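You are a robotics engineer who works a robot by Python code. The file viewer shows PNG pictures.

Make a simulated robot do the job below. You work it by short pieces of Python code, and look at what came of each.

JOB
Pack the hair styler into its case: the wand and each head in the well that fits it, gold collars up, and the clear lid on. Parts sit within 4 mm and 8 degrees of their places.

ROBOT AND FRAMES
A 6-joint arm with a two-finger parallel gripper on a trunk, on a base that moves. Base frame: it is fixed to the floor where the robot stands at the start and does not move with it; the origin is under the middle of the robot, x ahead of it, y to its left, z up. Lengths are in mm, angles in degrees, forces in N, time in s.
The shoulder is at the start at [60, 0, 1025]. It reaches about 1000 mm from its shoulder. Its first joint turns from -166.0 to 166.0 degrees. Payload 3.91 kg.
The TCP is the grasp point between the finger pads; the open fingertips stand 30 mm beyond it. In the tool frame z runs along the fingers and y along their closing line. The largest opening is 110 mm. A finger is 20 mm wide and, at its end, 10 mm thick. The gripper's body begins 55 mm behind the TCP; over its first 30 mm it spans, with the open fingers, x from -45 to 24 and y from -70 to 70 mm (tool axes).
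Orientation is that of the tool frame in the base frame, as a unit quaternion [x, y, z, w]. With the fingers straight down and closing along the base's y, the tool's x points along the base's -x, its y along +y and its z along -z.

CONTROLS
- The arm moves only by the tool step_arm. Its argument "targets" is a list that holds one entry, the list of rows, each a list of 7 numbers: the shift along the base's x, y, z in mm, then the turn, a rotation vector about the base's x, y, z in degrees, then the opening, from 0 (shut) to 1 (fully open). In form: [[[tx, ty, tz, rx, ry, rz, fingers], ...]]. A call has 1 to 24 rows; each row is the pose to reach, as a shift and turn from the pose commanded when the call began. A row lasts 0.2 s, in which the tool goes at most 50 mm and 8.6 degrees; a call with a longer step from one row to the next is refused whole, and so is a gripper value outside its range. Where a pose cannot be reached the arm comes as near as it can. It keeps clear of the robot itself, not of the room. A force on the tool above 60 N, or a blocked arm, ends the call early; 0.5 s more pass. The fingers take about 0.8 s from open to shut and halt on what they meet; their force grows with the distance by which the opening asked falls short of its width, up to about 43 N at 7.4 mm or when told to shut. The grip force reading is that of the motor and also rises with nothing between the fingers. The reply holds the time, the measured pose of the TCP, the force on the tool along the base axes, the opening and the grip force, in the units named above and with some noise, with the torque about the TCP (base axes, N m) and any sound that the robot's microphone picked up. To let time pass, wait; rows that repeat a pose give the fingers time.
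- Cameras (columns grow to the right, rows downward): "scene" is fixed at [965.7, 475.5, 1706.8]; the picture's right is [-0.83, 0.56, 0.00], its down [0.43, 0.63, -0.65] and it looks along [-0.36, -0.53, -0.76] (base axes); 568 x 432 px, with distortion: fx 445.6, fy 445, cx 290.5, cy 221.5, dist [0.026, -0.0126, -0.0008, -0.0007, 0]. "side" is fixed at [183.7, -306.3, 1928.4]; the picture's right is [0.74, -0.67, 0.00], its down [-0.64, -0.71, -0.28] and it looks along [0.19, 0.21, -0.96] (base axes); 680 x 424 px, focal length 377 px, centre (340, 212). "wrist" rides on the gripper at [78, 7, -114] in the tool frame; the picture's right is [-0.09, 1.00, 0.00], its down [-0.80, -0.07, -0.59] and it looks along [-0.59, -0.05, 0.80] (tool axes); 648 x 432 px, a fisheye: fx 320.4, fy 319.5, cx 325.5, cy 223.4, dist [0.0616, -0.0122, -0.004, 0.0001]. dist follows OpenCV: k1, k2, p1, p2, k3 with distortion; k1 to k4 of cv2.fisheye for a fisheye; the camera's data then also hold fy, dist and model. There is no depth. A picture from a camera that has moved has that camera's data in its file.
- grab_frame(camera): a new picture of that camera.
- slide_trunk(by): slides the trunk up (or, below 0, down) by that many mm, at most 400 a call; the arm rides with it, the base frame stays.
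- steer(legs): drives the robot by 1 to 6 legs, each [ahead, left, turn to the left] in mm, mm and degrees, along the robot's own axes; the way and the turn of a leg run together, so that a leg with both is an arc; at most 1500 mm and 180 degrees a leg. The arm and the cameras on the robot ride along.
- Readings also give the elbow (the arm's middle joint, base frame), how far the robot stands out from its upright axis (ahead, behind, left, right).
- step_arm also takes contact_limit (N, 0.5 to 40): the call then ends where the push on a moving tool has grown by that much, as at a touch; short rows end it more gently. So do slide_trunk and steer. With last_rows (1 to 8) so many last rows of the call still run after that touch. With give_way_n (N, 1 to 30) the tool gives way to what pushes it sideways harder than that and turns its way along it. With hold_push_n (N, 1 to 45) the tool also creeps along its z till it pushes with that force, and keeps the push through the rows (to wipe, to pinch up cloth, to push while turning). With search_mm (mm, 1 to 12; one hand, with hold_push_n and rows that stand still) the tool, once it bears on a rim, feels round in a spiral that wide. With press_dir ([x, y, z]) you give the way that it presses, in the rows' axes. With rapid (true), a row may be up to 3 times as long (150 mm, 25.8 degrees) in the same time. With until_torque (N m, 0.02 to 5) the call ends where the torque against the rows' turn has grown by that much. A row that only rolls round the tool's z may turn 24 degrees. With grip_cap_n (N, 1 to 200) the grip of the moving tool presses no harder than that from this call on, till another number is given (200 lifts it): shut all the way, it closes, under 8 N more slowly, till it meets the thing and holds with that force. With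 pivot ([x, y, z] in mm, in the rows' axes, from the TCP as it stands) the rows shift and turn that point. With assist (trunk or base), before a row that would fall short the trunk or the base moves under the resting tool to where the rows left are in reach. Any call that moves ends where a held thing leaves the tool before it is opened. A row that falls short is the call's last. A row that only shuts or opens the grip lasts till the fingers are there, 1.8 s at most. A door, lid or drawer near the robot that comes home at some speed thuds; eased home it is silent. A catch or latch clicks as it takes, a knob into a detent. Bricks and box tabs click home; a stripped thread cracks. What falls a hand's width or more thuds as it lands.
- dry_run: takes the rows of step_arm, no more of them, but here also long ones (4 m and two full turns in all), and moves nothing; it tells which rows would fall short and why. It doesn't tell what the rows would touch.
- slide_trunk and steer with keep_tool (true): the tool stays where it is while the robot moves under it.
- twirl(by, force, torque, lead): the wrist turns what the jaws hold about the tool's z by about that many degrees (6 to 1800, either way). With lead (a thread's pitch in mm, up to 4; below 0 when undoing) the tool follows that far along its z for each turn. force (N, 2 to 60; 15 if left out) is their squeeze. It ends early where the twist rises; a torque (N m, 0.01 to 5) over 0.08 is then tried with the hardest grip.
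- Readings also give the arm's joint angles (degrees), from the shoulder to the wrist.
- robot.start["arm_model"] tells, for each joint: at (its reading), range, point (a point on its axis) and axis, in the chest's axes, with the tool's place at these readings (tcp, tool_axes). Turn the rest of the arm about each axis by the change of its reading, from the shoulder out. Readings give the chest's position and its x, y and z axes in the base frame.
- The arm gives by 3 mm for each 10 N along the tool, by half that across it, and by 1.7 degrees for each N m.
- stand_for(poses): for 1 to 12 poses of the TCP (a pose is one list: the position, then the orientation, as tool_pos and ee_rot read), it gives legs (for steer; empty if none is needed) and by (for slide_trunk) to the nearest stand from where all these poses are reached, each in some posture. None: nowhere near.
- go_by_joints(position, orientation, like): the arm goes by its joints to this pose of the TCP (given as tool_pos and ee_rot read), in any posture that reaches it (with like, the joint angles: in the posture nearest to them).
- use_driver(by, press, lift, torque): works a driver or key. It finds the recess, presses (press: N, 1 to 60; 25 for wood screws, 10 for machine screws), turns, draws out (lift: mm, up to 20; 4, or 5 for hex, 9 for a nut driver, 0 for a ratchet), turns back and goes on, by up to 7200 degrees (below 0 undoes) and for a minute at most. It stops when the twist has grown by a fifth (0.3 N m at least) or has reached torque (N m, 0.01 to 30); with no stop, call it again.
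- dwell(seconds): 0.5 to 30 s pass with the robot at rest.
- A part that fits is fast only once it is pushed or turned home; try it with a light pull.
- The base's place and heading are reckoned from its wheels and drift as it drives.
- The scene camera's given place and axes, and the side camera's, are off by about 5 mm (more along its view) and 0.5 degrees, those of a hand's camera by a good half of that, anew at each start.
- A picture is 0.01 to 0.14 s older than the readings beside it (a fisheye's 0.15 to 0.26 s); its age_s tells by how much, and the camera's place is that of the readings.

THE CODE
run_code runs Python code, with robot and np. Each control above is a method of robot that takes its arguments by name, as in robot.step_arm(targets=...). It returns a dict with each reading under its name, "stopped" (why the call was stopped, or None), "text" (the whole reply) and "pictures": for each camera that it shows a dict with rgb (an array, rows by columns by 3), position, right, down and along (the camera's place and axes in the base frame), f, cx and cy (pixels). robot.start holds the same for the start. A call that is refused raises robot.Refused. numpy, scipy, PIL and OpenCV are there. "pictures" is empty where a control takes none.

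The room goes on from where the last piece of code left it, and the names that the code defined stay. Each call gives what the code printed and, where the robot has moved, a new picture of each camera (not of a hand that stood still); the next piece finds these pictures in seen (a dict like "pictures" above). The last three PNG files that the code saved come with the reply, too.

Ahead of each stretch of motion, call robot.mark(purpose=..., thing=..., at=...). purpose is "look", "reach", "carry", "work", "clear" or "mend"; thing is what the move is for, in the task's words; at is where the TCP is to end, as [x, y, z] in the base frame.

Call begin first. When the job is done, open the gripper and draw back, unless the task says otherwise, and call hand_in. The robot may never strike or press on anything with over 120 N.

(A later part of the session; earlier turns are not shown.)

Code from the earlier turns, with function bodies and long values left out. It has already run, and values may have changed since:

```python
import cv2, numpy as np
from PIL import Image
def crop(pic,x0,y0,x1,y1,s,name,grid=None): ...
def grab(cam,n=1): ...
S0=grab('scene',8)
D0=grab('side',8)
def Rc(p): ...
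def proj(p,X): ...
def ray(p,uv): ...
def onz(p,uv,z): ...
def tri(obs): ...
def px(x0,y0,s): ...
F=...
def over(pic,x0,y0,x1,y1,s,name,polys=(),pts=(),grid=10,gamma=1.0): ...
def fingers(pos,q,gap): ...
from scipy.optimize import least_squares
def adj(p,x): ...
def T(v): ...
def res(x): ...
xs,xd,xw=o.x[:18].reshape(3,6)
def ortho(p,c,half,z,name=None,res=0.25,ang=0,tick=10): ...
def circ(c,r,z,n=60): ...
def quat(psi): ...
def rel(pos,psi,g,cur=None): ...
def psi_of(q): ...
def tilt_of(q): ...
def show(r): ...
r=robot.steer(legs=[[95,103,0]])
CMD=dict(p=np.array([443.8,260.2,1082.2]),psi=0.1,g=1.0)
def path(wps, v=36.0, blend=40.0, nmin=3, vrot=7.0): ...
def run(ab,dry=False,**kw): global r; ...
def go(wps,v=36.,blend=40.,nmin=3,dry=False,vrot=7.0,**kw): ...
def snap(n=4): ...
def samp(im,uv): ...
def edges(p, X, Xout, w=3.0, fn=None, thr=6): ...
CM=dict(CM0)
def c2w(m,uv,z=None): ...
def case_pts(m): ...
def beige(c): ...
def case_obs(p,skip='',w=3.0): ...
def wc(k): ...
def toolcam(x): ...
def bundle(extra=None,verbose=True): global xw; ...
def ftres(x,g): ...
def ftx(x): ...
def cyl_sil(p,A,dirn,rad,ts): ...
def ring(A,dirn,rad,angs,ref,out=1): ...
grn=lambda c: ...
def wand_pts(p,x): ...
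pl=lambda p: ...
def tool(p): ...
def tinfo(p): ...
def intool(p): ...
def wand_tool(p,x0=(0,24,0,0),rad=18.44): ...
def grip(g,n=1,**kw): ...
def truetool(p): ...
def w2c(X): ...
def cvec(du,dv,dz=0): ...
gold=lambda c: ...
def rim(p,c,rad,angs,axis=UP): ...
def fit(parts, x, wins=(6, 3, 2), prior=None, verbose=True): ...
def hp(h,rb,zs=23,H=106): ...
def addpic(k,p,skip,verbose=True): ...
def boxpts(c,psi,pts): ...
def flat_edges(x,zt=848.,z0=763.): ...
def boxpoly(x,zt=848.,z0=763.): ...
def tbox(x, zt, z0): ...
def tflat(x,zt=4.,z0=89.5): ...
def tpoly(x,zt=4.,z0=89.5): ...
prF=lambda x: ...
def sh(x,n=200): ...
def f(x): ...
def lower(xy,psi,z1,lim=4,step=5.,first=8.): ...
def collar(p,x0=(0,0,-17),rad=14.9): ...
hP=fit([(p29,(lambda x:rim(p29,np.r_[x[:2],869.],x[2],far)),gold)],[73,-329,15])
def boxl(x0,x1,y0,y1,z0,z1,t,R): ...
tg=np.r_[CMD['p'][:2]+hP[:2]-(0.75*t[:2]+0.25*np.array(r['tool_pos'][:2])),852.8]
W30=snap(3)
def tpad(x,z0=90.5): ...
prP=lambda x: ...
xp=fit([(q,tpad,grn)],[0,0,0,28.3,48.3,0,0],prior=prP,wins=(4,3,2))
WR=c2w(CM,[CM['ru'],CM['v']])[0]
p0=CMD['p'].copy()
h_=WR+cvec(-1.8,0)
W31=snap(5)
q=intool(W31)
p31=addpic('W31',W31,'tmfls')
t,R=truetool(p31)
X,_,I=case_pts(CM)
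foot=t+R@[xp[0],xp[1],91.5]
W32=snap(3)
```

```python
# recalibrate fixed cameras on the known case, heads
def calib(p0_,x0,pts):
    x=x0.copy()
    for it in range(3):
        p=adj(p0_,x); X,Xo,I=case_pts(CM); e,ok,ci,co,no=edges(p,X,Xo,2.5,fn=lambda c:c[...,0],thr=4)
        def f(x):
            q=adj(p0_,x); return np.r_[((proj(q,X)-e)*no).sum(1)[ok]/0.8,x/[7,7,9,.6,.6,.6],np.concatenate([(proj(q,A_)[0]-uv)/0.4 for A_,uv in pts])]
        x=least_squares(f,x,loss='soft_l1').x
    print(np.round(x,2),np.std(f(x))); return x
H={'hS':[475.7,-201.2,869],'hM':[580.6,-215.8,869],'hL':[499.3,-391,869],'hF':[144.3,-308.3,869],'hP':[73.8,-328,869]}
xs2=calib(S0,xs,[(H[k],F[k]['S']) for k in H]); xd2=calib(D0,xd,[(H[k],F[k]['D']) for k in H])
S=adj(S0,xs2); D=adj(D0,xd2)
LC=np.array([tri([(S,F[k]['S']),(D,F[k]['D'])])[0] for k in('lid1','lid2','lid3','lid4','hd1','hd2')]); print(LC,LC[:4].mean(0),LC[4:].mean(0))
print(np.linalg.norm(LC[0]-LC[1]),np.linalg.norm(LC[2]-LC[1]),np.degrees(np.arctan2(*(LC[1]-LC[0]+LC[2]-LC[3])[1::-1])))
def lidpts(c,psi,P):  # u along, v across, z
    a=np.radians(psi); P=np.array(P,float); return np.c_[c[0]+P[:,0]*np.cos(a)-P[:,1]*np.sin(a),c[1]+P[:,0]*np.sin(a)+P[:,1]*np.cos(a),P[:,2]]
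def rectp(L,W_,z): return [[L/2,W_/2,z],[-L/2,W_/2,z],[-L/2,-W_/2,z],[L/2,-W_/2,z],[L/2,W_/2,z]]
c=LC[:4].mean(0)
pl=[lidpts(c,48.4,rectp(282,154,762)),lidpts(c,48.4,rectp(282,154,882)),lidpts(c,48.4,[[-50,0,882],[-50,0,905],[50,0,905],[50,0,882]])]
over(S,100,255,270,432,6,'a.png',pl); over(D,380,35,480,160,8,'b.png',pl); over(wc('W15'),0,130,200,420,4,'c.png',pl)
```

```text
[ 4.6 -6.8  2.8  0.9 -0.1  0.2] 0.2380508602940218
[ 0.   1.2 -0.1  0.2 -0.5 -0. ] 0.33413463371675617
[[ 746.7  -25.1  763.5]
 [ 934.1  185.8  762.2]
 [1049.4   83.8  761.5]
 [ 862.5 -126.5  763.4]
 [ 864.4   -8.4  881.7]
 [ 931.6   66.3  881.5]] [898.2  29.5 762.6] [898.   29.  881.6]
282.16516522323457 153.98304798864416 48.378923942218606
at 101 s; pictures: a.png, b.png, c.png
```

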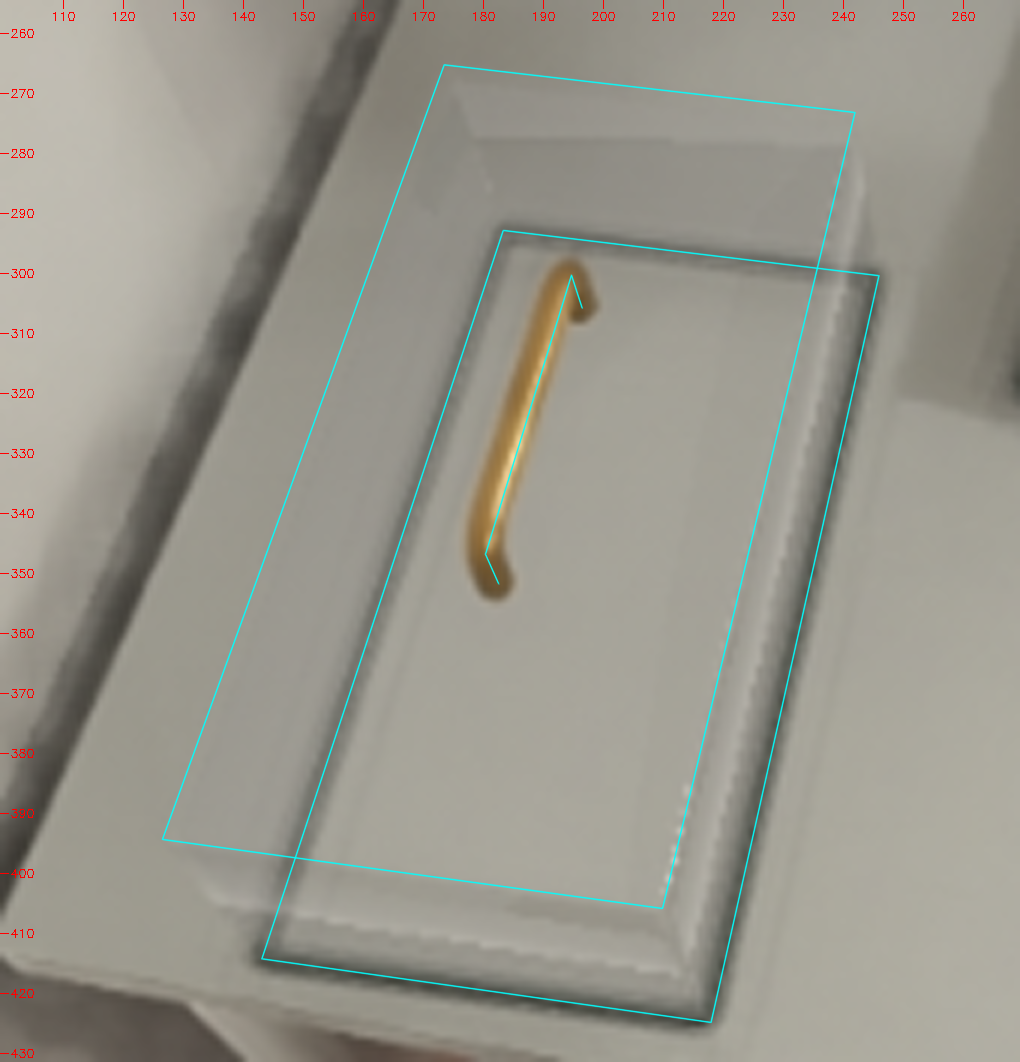

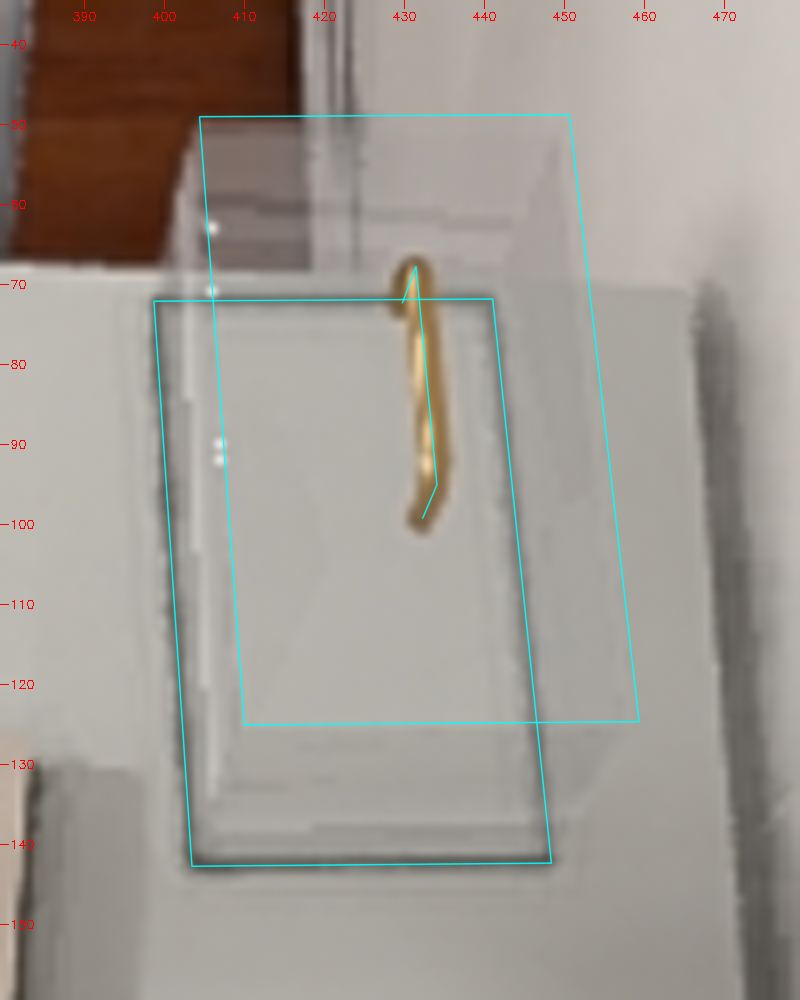

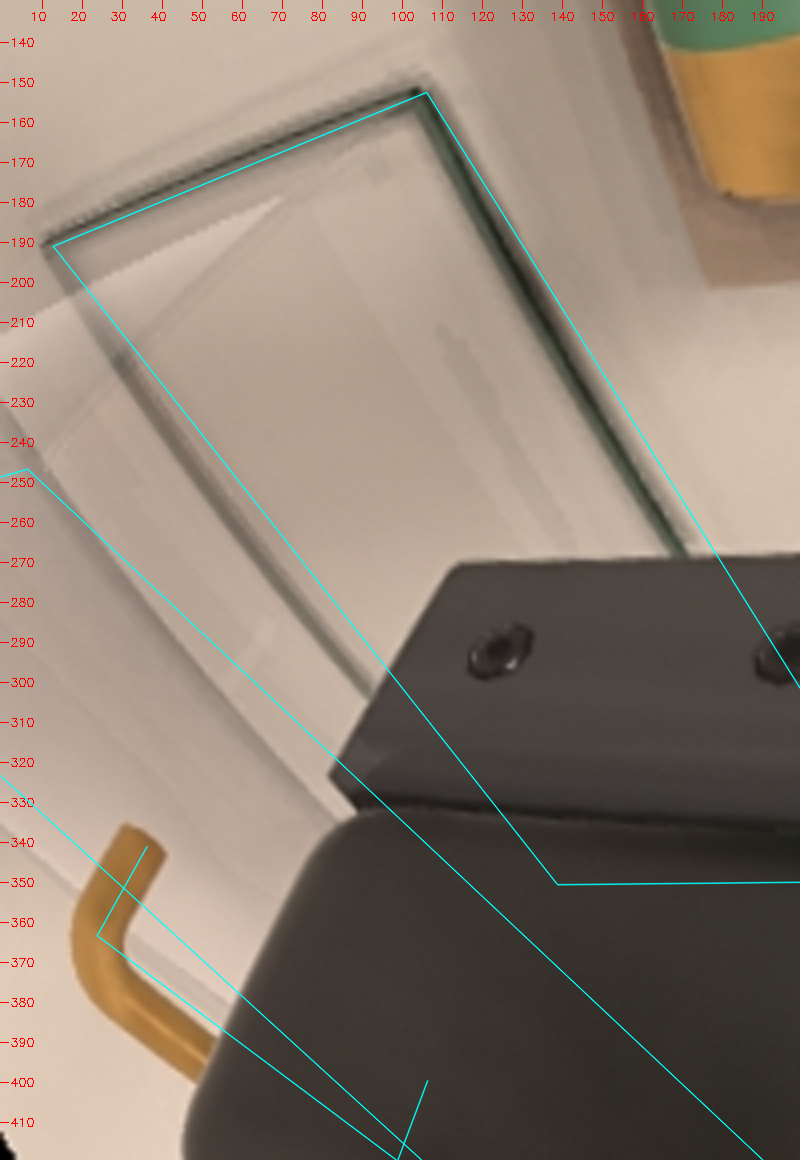

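```python
robot.mark(purpose='clear',thing='paddle brush head',at=[471,-31,930])
p0=CMD['p']+[0,0,-0.8]
run(np.array([np.r_[p0,42,0.57]]*2))
robot.mark(purpose='reach',thing='clear lid',at=[899,29,922])
go([(p0+[0,0,95],42,0.57),([870,25,982],48,0.4),([899,28.5,965],48.4,0.4)],v=40,blend=[40,20])
W33=snap(6); p33=adj(W33,xw); t,R=truetool(p33); print(tinfo(W33))
def dense(pl,n=20): return np.vstack([np.linspace(pl[i],pl[i+1],n) for i in range(len(pl)-1)])
c=[899,28.5]
pl=[dense(lidpts(c,48.4,rectp(282,154,762))),dense(lidpts(c,48.4,[[-50,0,880],[-50,0,908],[50,0,908],[50,0,880]]))]
over(p33,130,0,520,280,3.5,'a.png',pl)
S5=grab('scene',6); crop(S5,255,200,370,345,7,'b.png',10); D5=grab('side',6); crop(D5,320,105,400,215,9,'c.png',10)
```

```text
t 102.0 stop None pos [471.6, -30.2, 863.5] psi 41.84 tilt [-0.32, -0.12] F [-0.4, -0.4, -0.6] T [-0.03, 0.02, -0.01] gap 63.0 grip 0.0 J [11.7, 34.7, 0.0, 115.9, -0.3, 29.7, -53.3] chest [96.5, 100.8, 1024.9]
  > joints allow a turn about the tool's z of: [220.0, -120.0]
t 105.6 stop None pos [899.5, 29.8, 963.1] psi 48.26 tilt [-0.07, -0.41] F [-0.3, -0.1, 0.5] T [0.0, 0.0, 0.0] gap 44.2 grip 0.1 J [0.5, 69.1, 0.0, 21.7, -0.4, 89.1, -48.6] chest [96.6, 101.4, 1025.4]
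  > joints allow a turn about the tool's z of: [220.0, -120.0]
(array([899.4,  29.4, 964.6]), np.float64(48.15160530846895), array([-0.1, -0.5]))
at 106 s; pictures: scene, wrist, side, a.png, b.png, c.png
```

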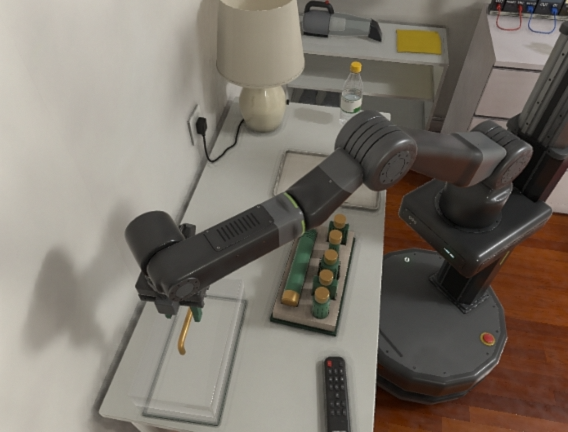

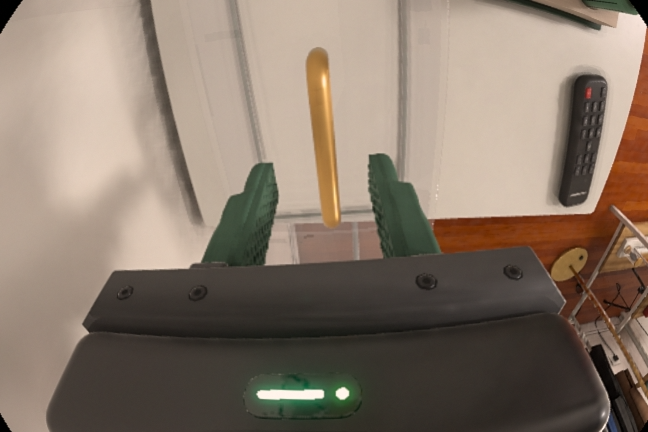

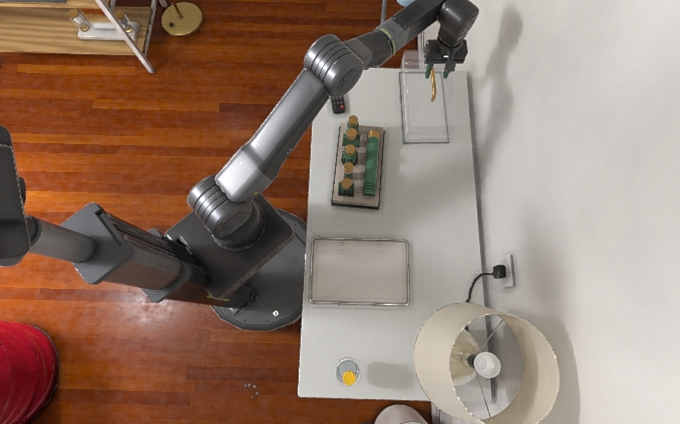

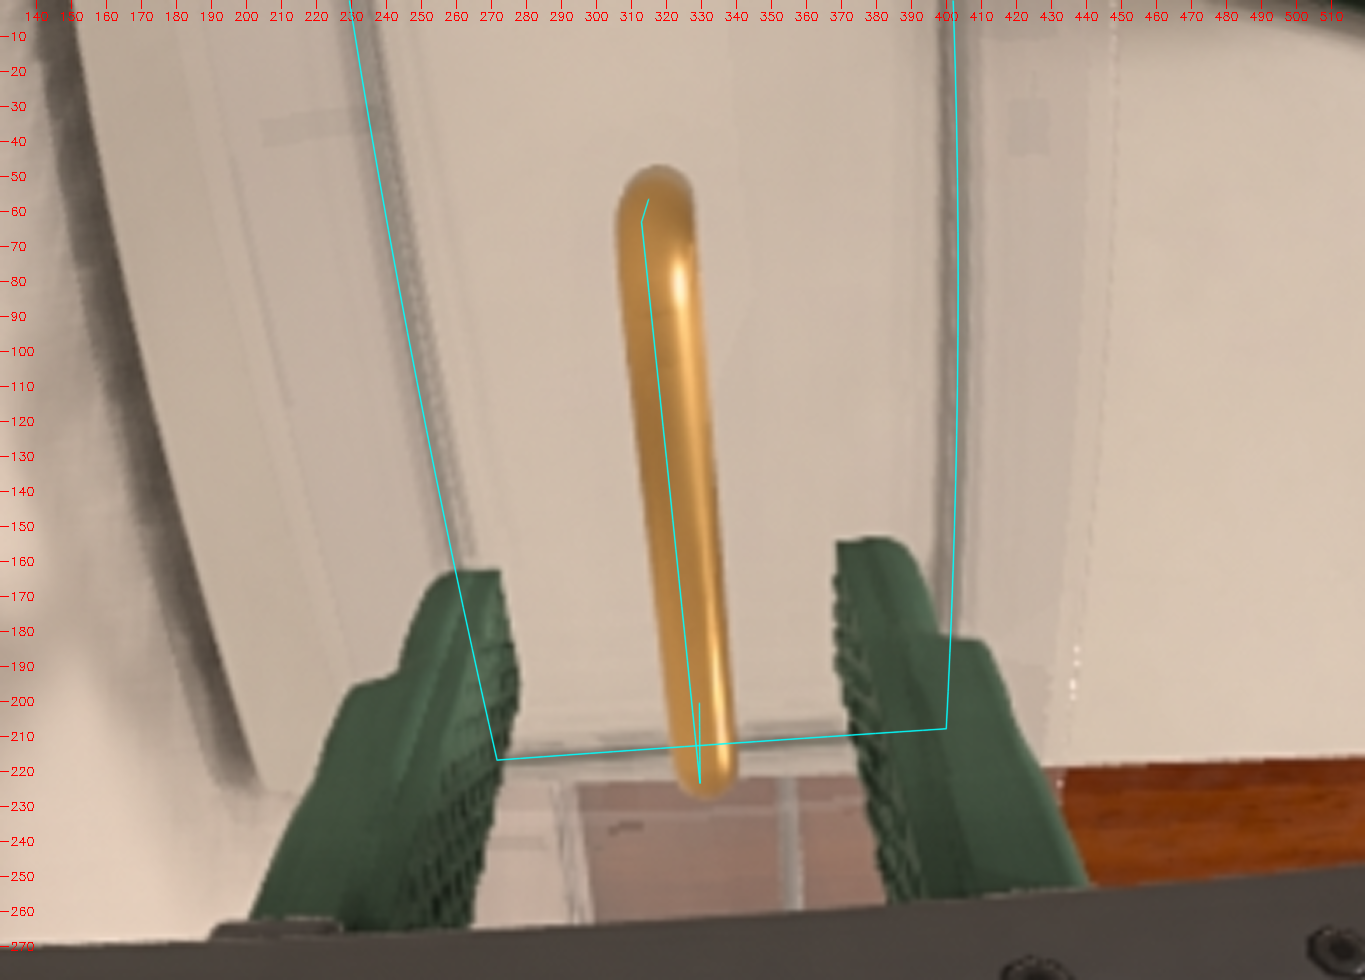

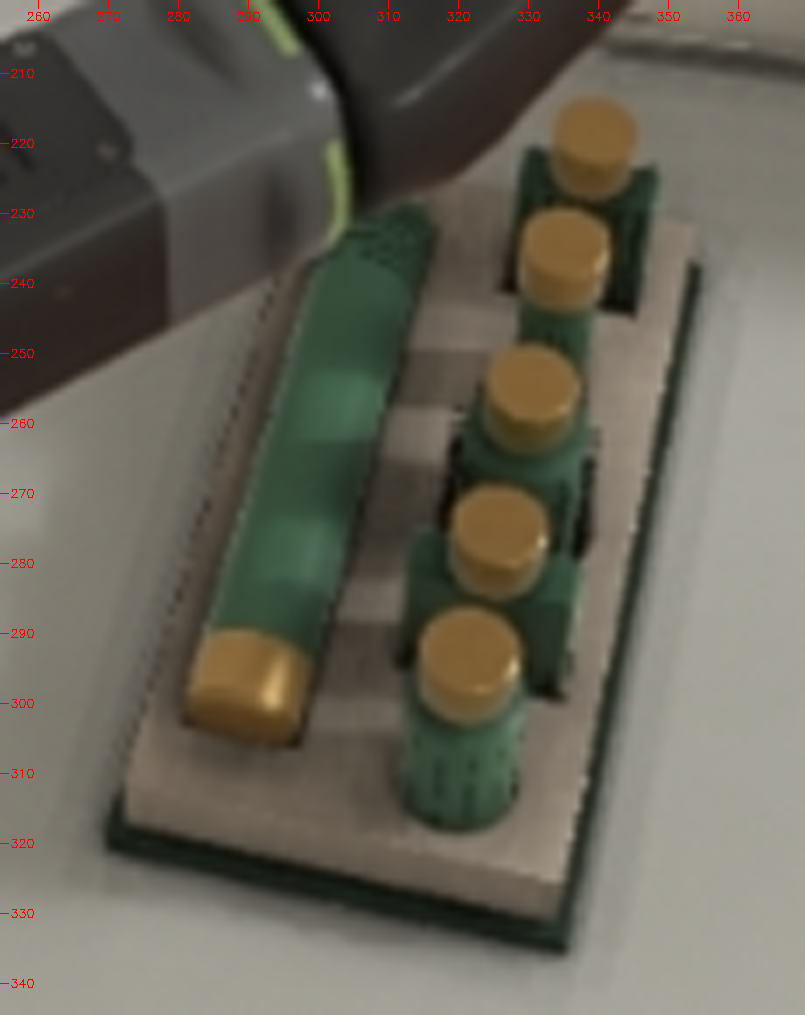

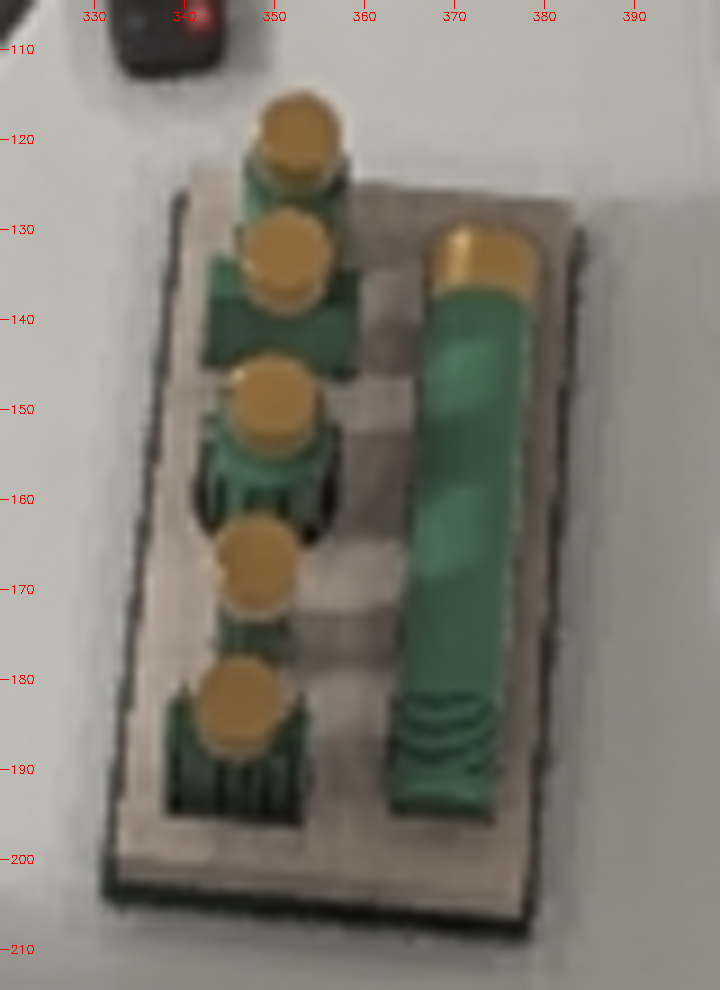

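```python
S5a=adj(S5,xs2); D5a=adj(D5,xd2)
sa=px(255,200,7); da=px(320,105,9)
for k,a_,b_ in [('mu',(469,654),(299,132)),('fu',(499,525),(287,251)),('lu',(532,386),(274,395)),('su',(565,246),(256,559)),('ru',(595,134),(240,699))]:
    X,e=tri([(S5a,sa(*a_)),(D5a,da(*b_))]); print(k,w2c(X)[0]-[CM[k],CM['v']],round(X[2],1))
# seated wand
ps=[wc(k) for k in('W10','W14','W27','W31')]
def wp(p,x,ts):
    a=np.radians(x[2]+CM['a']); dn=np.array([np.cos(a),np.sin(a),np.radians(x[3])]); return cyl_sil(p,c2w(CM,[CM['tu'],CM['tv']+x[0]],x[1])[0],dn,18.44,ts)
print('wand dv,z,yaw,pitch'); fit([(p,(lambda x,p=p,ts=ts:wp(p,x,ts)),grn) for p,ts in zip([wc('W10'),wc('W14'),wc('W27'),wc('W8')],[np.linspace(-65,60,20),np.linspace(20,75,15),np.linspace(-65,-20,15),np.linspace(-65,-20,15)])],[0,802,0,0])
# insert outline
def ins(x,side):
    u0,u1,v0,v1=x[:4]
    P,N={'u0':(np.c_[np.full(30,u0),np.linspace(-55,78,30)],[-1,0]),'u1':(np.c_[np.full(30,u1),np.linspace(-55,78,30)],[1,0]),'v0':(np.c_[np.linspace(-118,140,50),np.full(50,v0)],[0,-1]),'v1':(np.c_[np.linspace(-118,140,50),np.full(50,v1)],[0,1])}[side]
    return c2w(CM,P),c2w(CM,P+np.array(N)*.5)
ims=[ortho(wc(k),c2w(CM,[11.4,11.5])[0],(155,90),CM['z'],ang=CM['a'],res=0.25,tick=10) for k in('W10','W1')]
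Image.fromarray(np.vstack(ims)).save('a.png')
ims=[ortho(wc(k),c2w(CM,[11.4,11.5])[0],(155,90),CM['z'],ang=CM['a'],res=0.25,tick=10) for k in('W27','W14')]
Image.fromarray(np.vstack(ims)).save('b.png')
def bar(p,x):
    a=np.radians(x[3]); return cyl_sil(p,np.r_[lidpts(c,48.4,[[0,x[0],0]])[0,:2],x[1]],np.array([np.cos(a),np.sin(a),0]),x[2],np.linspace(-32,32,20))
def bar2(p,x,ts):
    a=np.radians(x[3]); return cyl_sil(p,np.r_[lidpts(c,48.4,[[0,x[0],0]])[0,:2],x[1]],np.array([np.cos(a),np.sin(a),0]),x[2],ts)
p15=wc('W15')
xbar=fit([(p33,lambda x:bar(p33,x),gold),(p15,lambda x:bar2(p15,x,np.linspace(-38,-25,8)),gold),(S,lambda x:bar(S,x),gold)],[1.5,908,5.5,48.4])
ortho(p33,c,(160,100),762,'c.png',ang=48.4,res=0.25)
```

```text
mu [-0.  -0.3] 878.8
fu [-1.9 -0.3] 880.1
lu [ 0.6 -0.5] 880.3
su [ 0.7 -0.2] 879.2
ru [0.2 0.7] 879.6
wand dv,z,yaw,pitch
[-0.38, 805.92, 0.12, -0.11] rms 0.31 [40, 30, 30, 26]
[1.81, 914.36, 5.48, 48.17] rms 0.13 [40, 0, 40]
at 106 s; pictures: a.png, b.png, c.png
```

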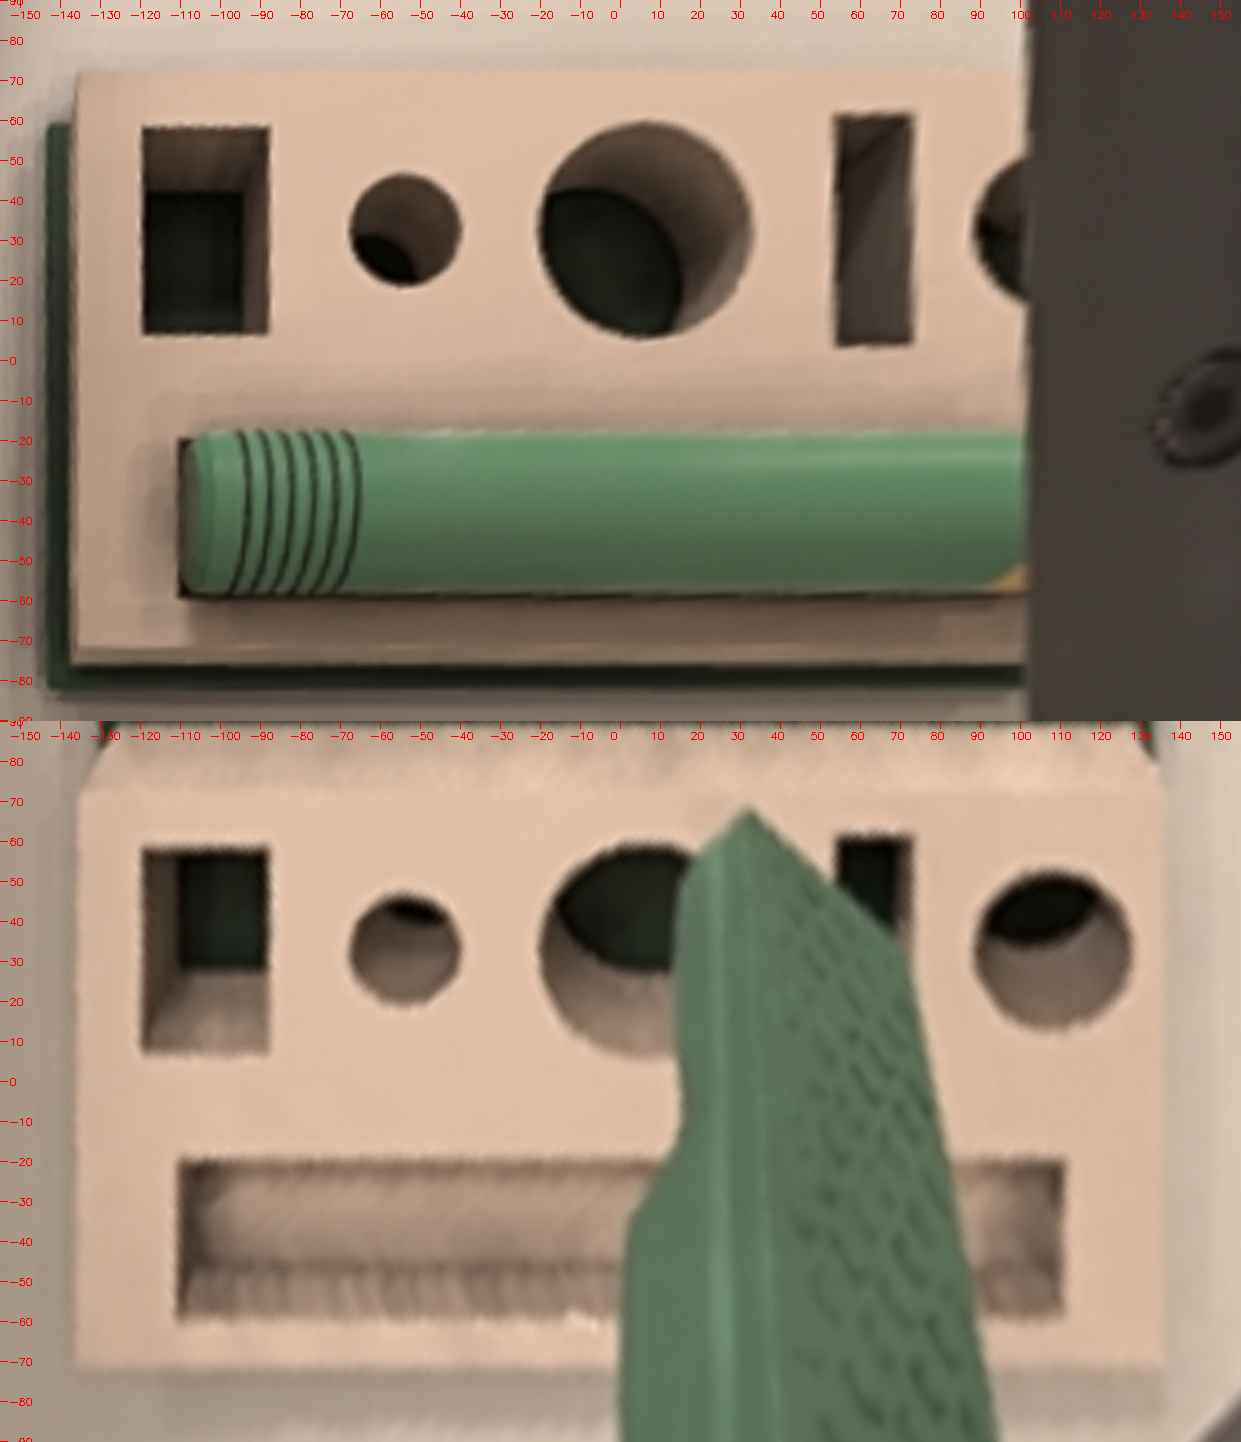

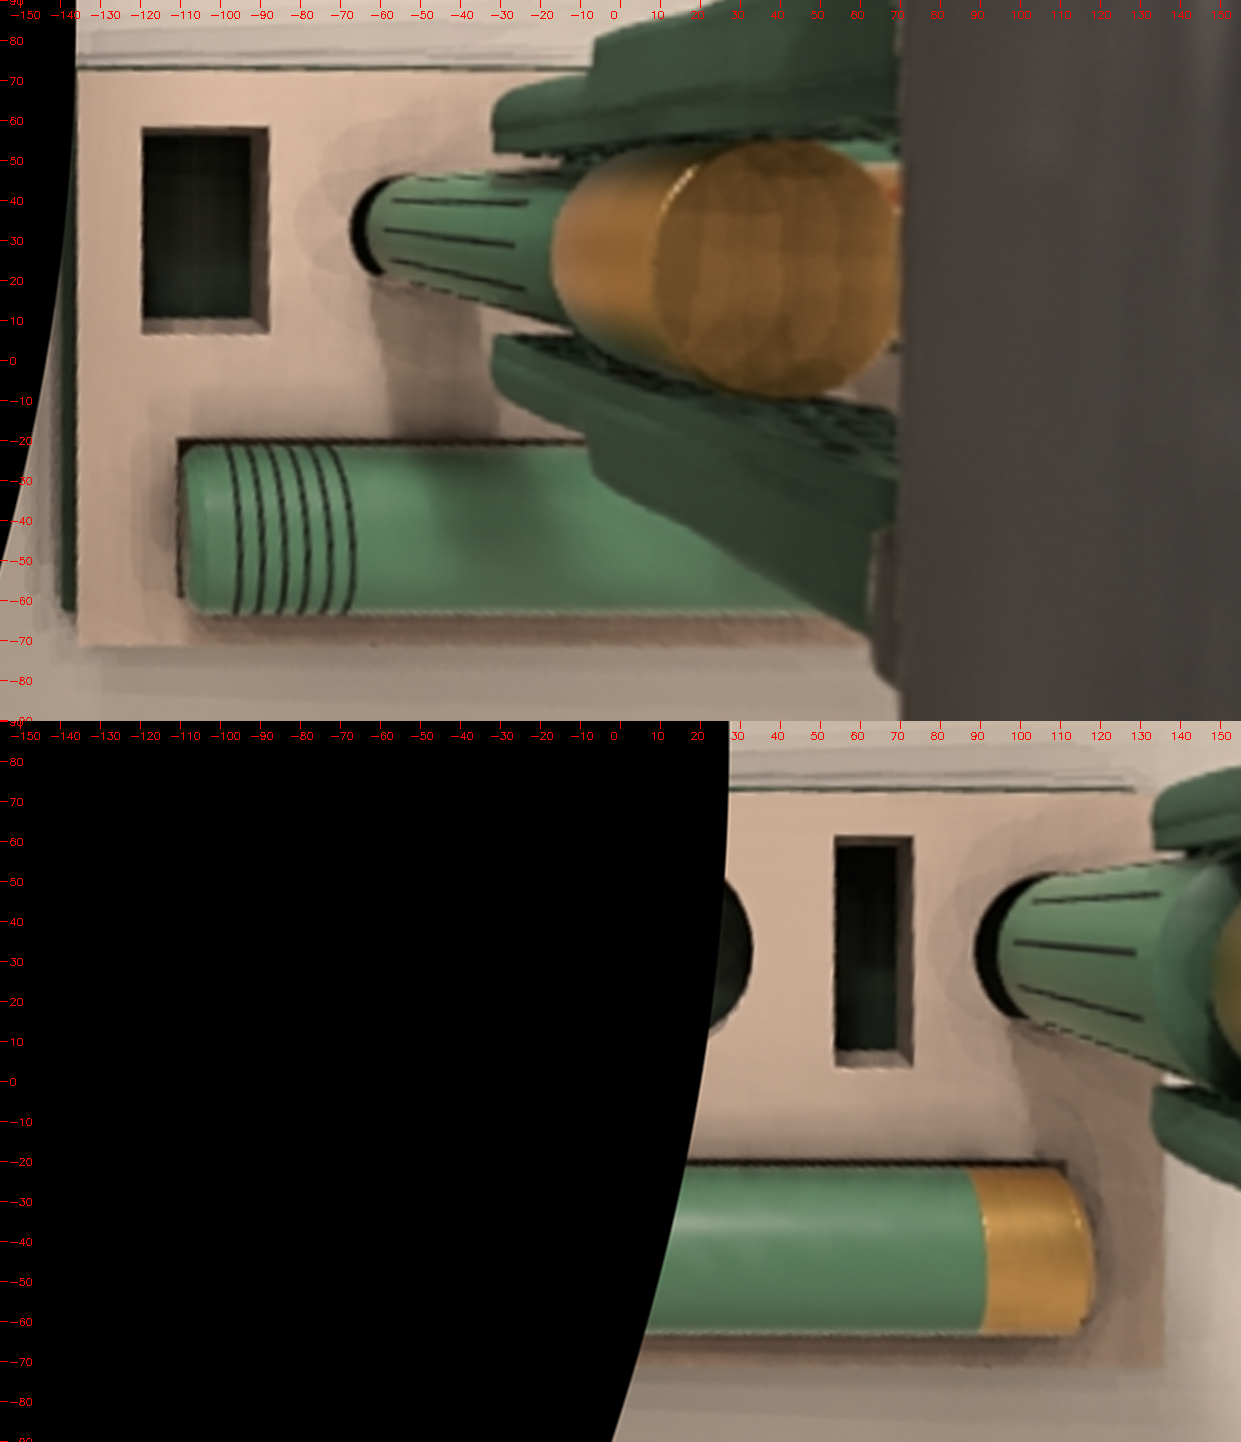

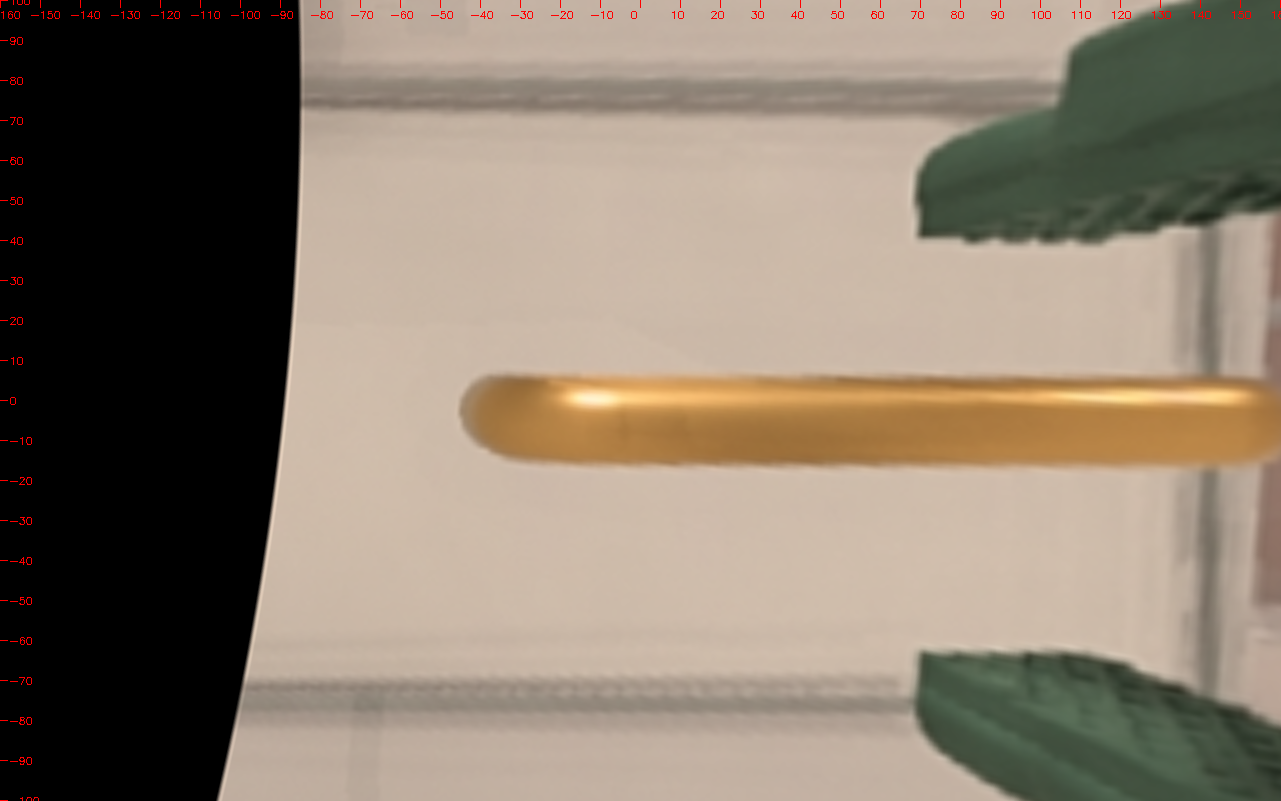

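```python
hc=lidpts(c,48.4,[[0.5,1.6,0]])[0]; print(hc,t,CMD['p'])
tg=np.r_[CMD['p'][:2]+hc[:2]-(0.7*t[:2]+0.3*np.array(r['tool_pos'][:2])),924]
go([(tg+[0,0,22],48.45,0.3),(tg,48.45,0.26)],v=18,blend=10)
grip(0); W34=snap(6); p34=adj(W34,xw); t,R=truetool(p34); print(tinfo(W34))
def enh(im,k=3):
    g=cv2.GaussianBlur(im.astype(np.float32),(0,0),25); return np.clip(150+(im-g)*k,0,255).astype(np.uint8)
q=intool(W34)
def tortho(q,zt,name=None,half=(160,100),res=0.25):
    # ortho in tool frame: u=-x, v=+y, at tool z=zt
    p=dict(q); M=np.diag([-1,1,-1.]); p['position']=q['position']@M; p['right'],p['down'],p['along']=Rc(q)@M
    return ortho(p,[0,0],half,-zt,name,res=res)
Image.fromarray(tortho(q,t[2]-762)).save('a.png')
```

```text
[898.1  29.9   0. ] [899.4  29.4 964.6] [899.   28.5 965. ]
t 107.2 stop None pos [897.6, 31.4, 922.6] psi 48.16 tilt [-0.22, -0.35] F [-0.6, 0.2, -0.3] T [-0.03, -0.01, -0.04] gap 28.6 grip 0.1 J [0.5, 70.7, 0.0, 25.0, -0.4, 84.5, -48.5] chest [96.7, 101.4, 1025.4]
  > joints allow a turn about the tool's z of: [220.0, -120.0]
t 108.2 stop None pos [897.9, 31.8, 922.7] psi 48.16 tilt [-0.37, -0.29] F [0.0, 1.1, -0.2] T [0.02, 0.02, -0.02] gap 11.3 grip 43.2 J [0.4, 70.8, 0.0, 24.8, -0.4, 84.7, -48.5] chest [96.7, 101.4, 1025.4]
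  > mean force: [0.23, -0.19, -0.19]
  > joints allow a turn about the tool's z of: [220.0, -120.0]
(array([897.8,  30.3, 923. ]), np.float64(48.1238722807165), array([-0.4, -0.4]))
at 108 s; pictures: scene, wrist, side, a.png
```

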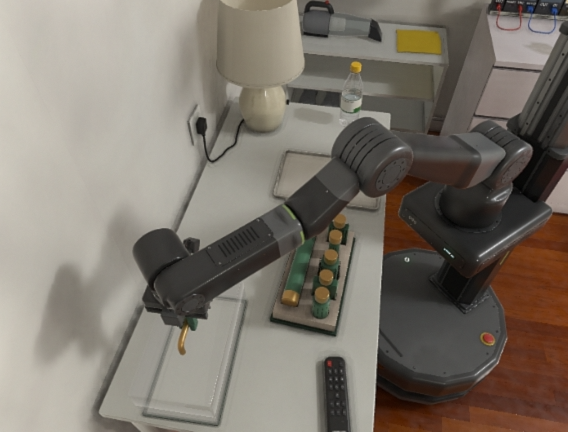

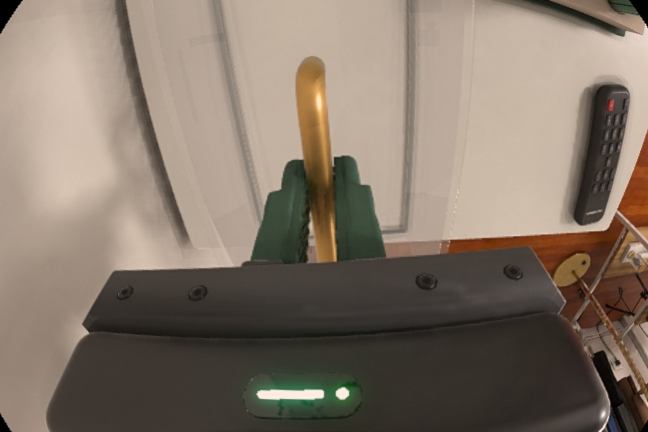

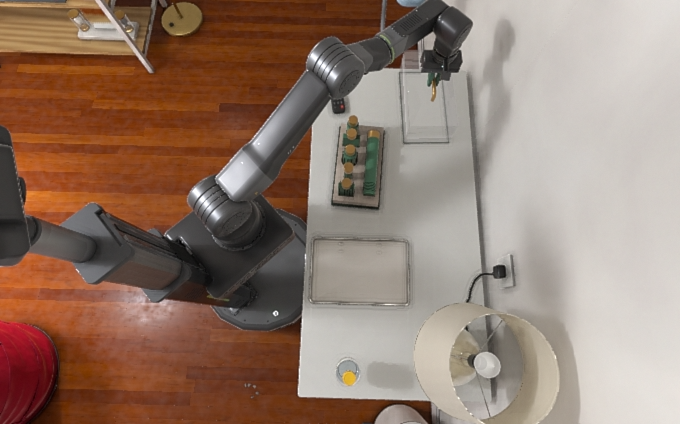

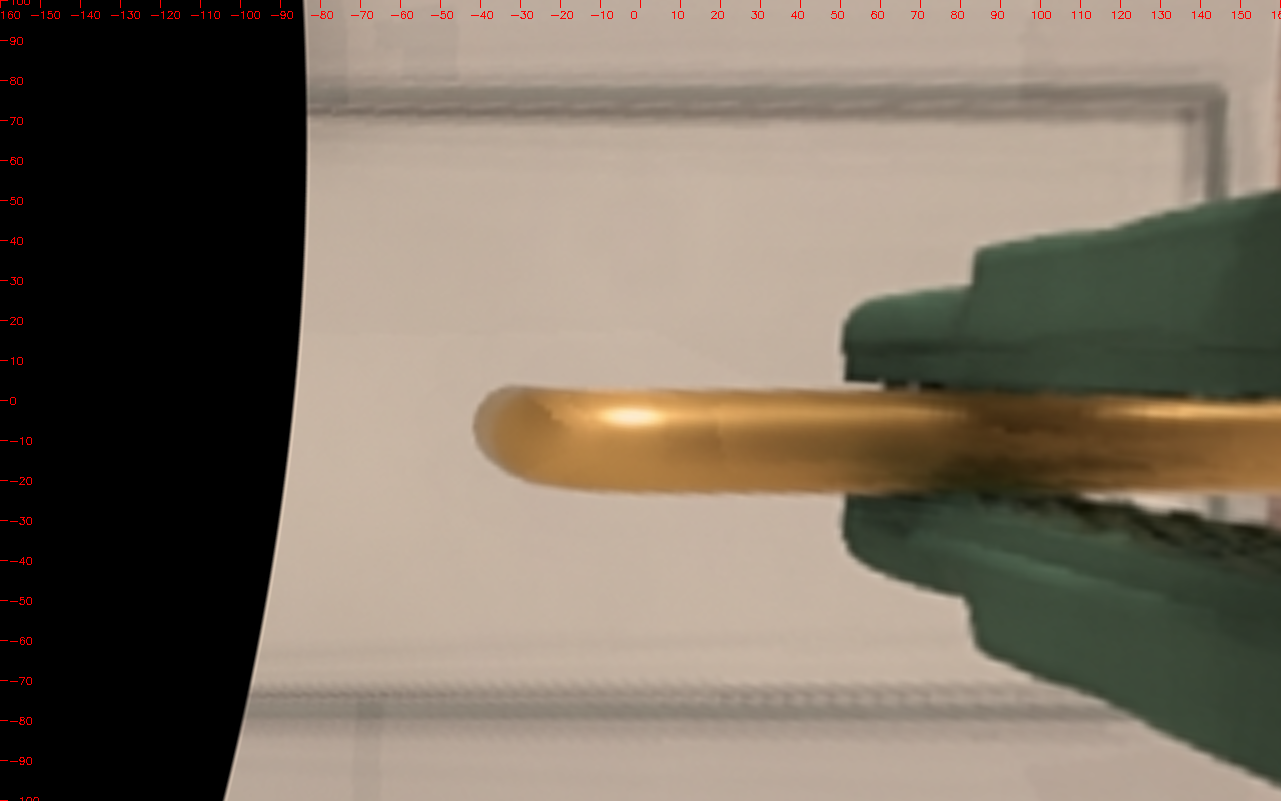

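```python
ZR=t[2]-762
CC=c2w(CM,[11.4,11.9])[0]; print(CC,ZR)
robot.mark(purpose='carry',thing='clear lid',at=[CC[0],CC[1],934])
p0=CMD['p'].copy(); h_=CC+cvec(-1.2,0)
wps=[(p0+[0,0,22],48.45,0),([880,29,1005],48.45,0),([800,25,1066],47,0),([h_[0]+12,h_[1]+1,1066],42.2,0),([h_[0],h_[1],1054],42.2,0)]
go(wps,v=26,blend=[10,35,45,12],dry=True)
go(wps,v=26,blend=[10,35,45,12])
W35=snap(6); p35=adj(W35,xw); t,R=truetool(p35); print(tinfo(W35))
Image.fromarray(tortho(intool(W35),ZR)).save('a.png')
S6=adj(grab('scene',5),xs2); D6=adj(grab('side',5),xd2)
def lidrim(t,R,u0=1.8,v0=-0.5,L=282.,W_=154.): return dense(np.array([[-(u+u0),v+v0,ZR-u*0.0096] for u,v,_ in rectp(L,W_,0)])@R.T+t)
over(S6,235,150,400,345,6,'b.png',[lidrim(t,R)]); over(D6,310,70,420,225,7,'c.png',[lidrim(t,R)])
```

```text
[571.1  14.6 800.4] 161.03728097797978
18 every row is in reach
t 112.2 stop None pos [569.2, 15.4, 1052.9] psi 42.56 tilt [-0.17, -0.19] F [0.4, -0.1, -5.1] T [0.02, 0.0, -0.01] gap 11.3 grip 43.2 J [2.8, 20.8, 0.0, 92.2, -0.3, 67.1, -45.1] chest [95.0, 100.9, 1024.1]
  > joints allow a turn about the tool's z of: [210.0, -120.0]
(array([ 569.4,   13.7, 1053.5]), np.float64(42.31951146074533), array([-0.2, -0.4]))
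at 112 s; pictures: scene, wrist, side, a.png, b.png, c.png
```

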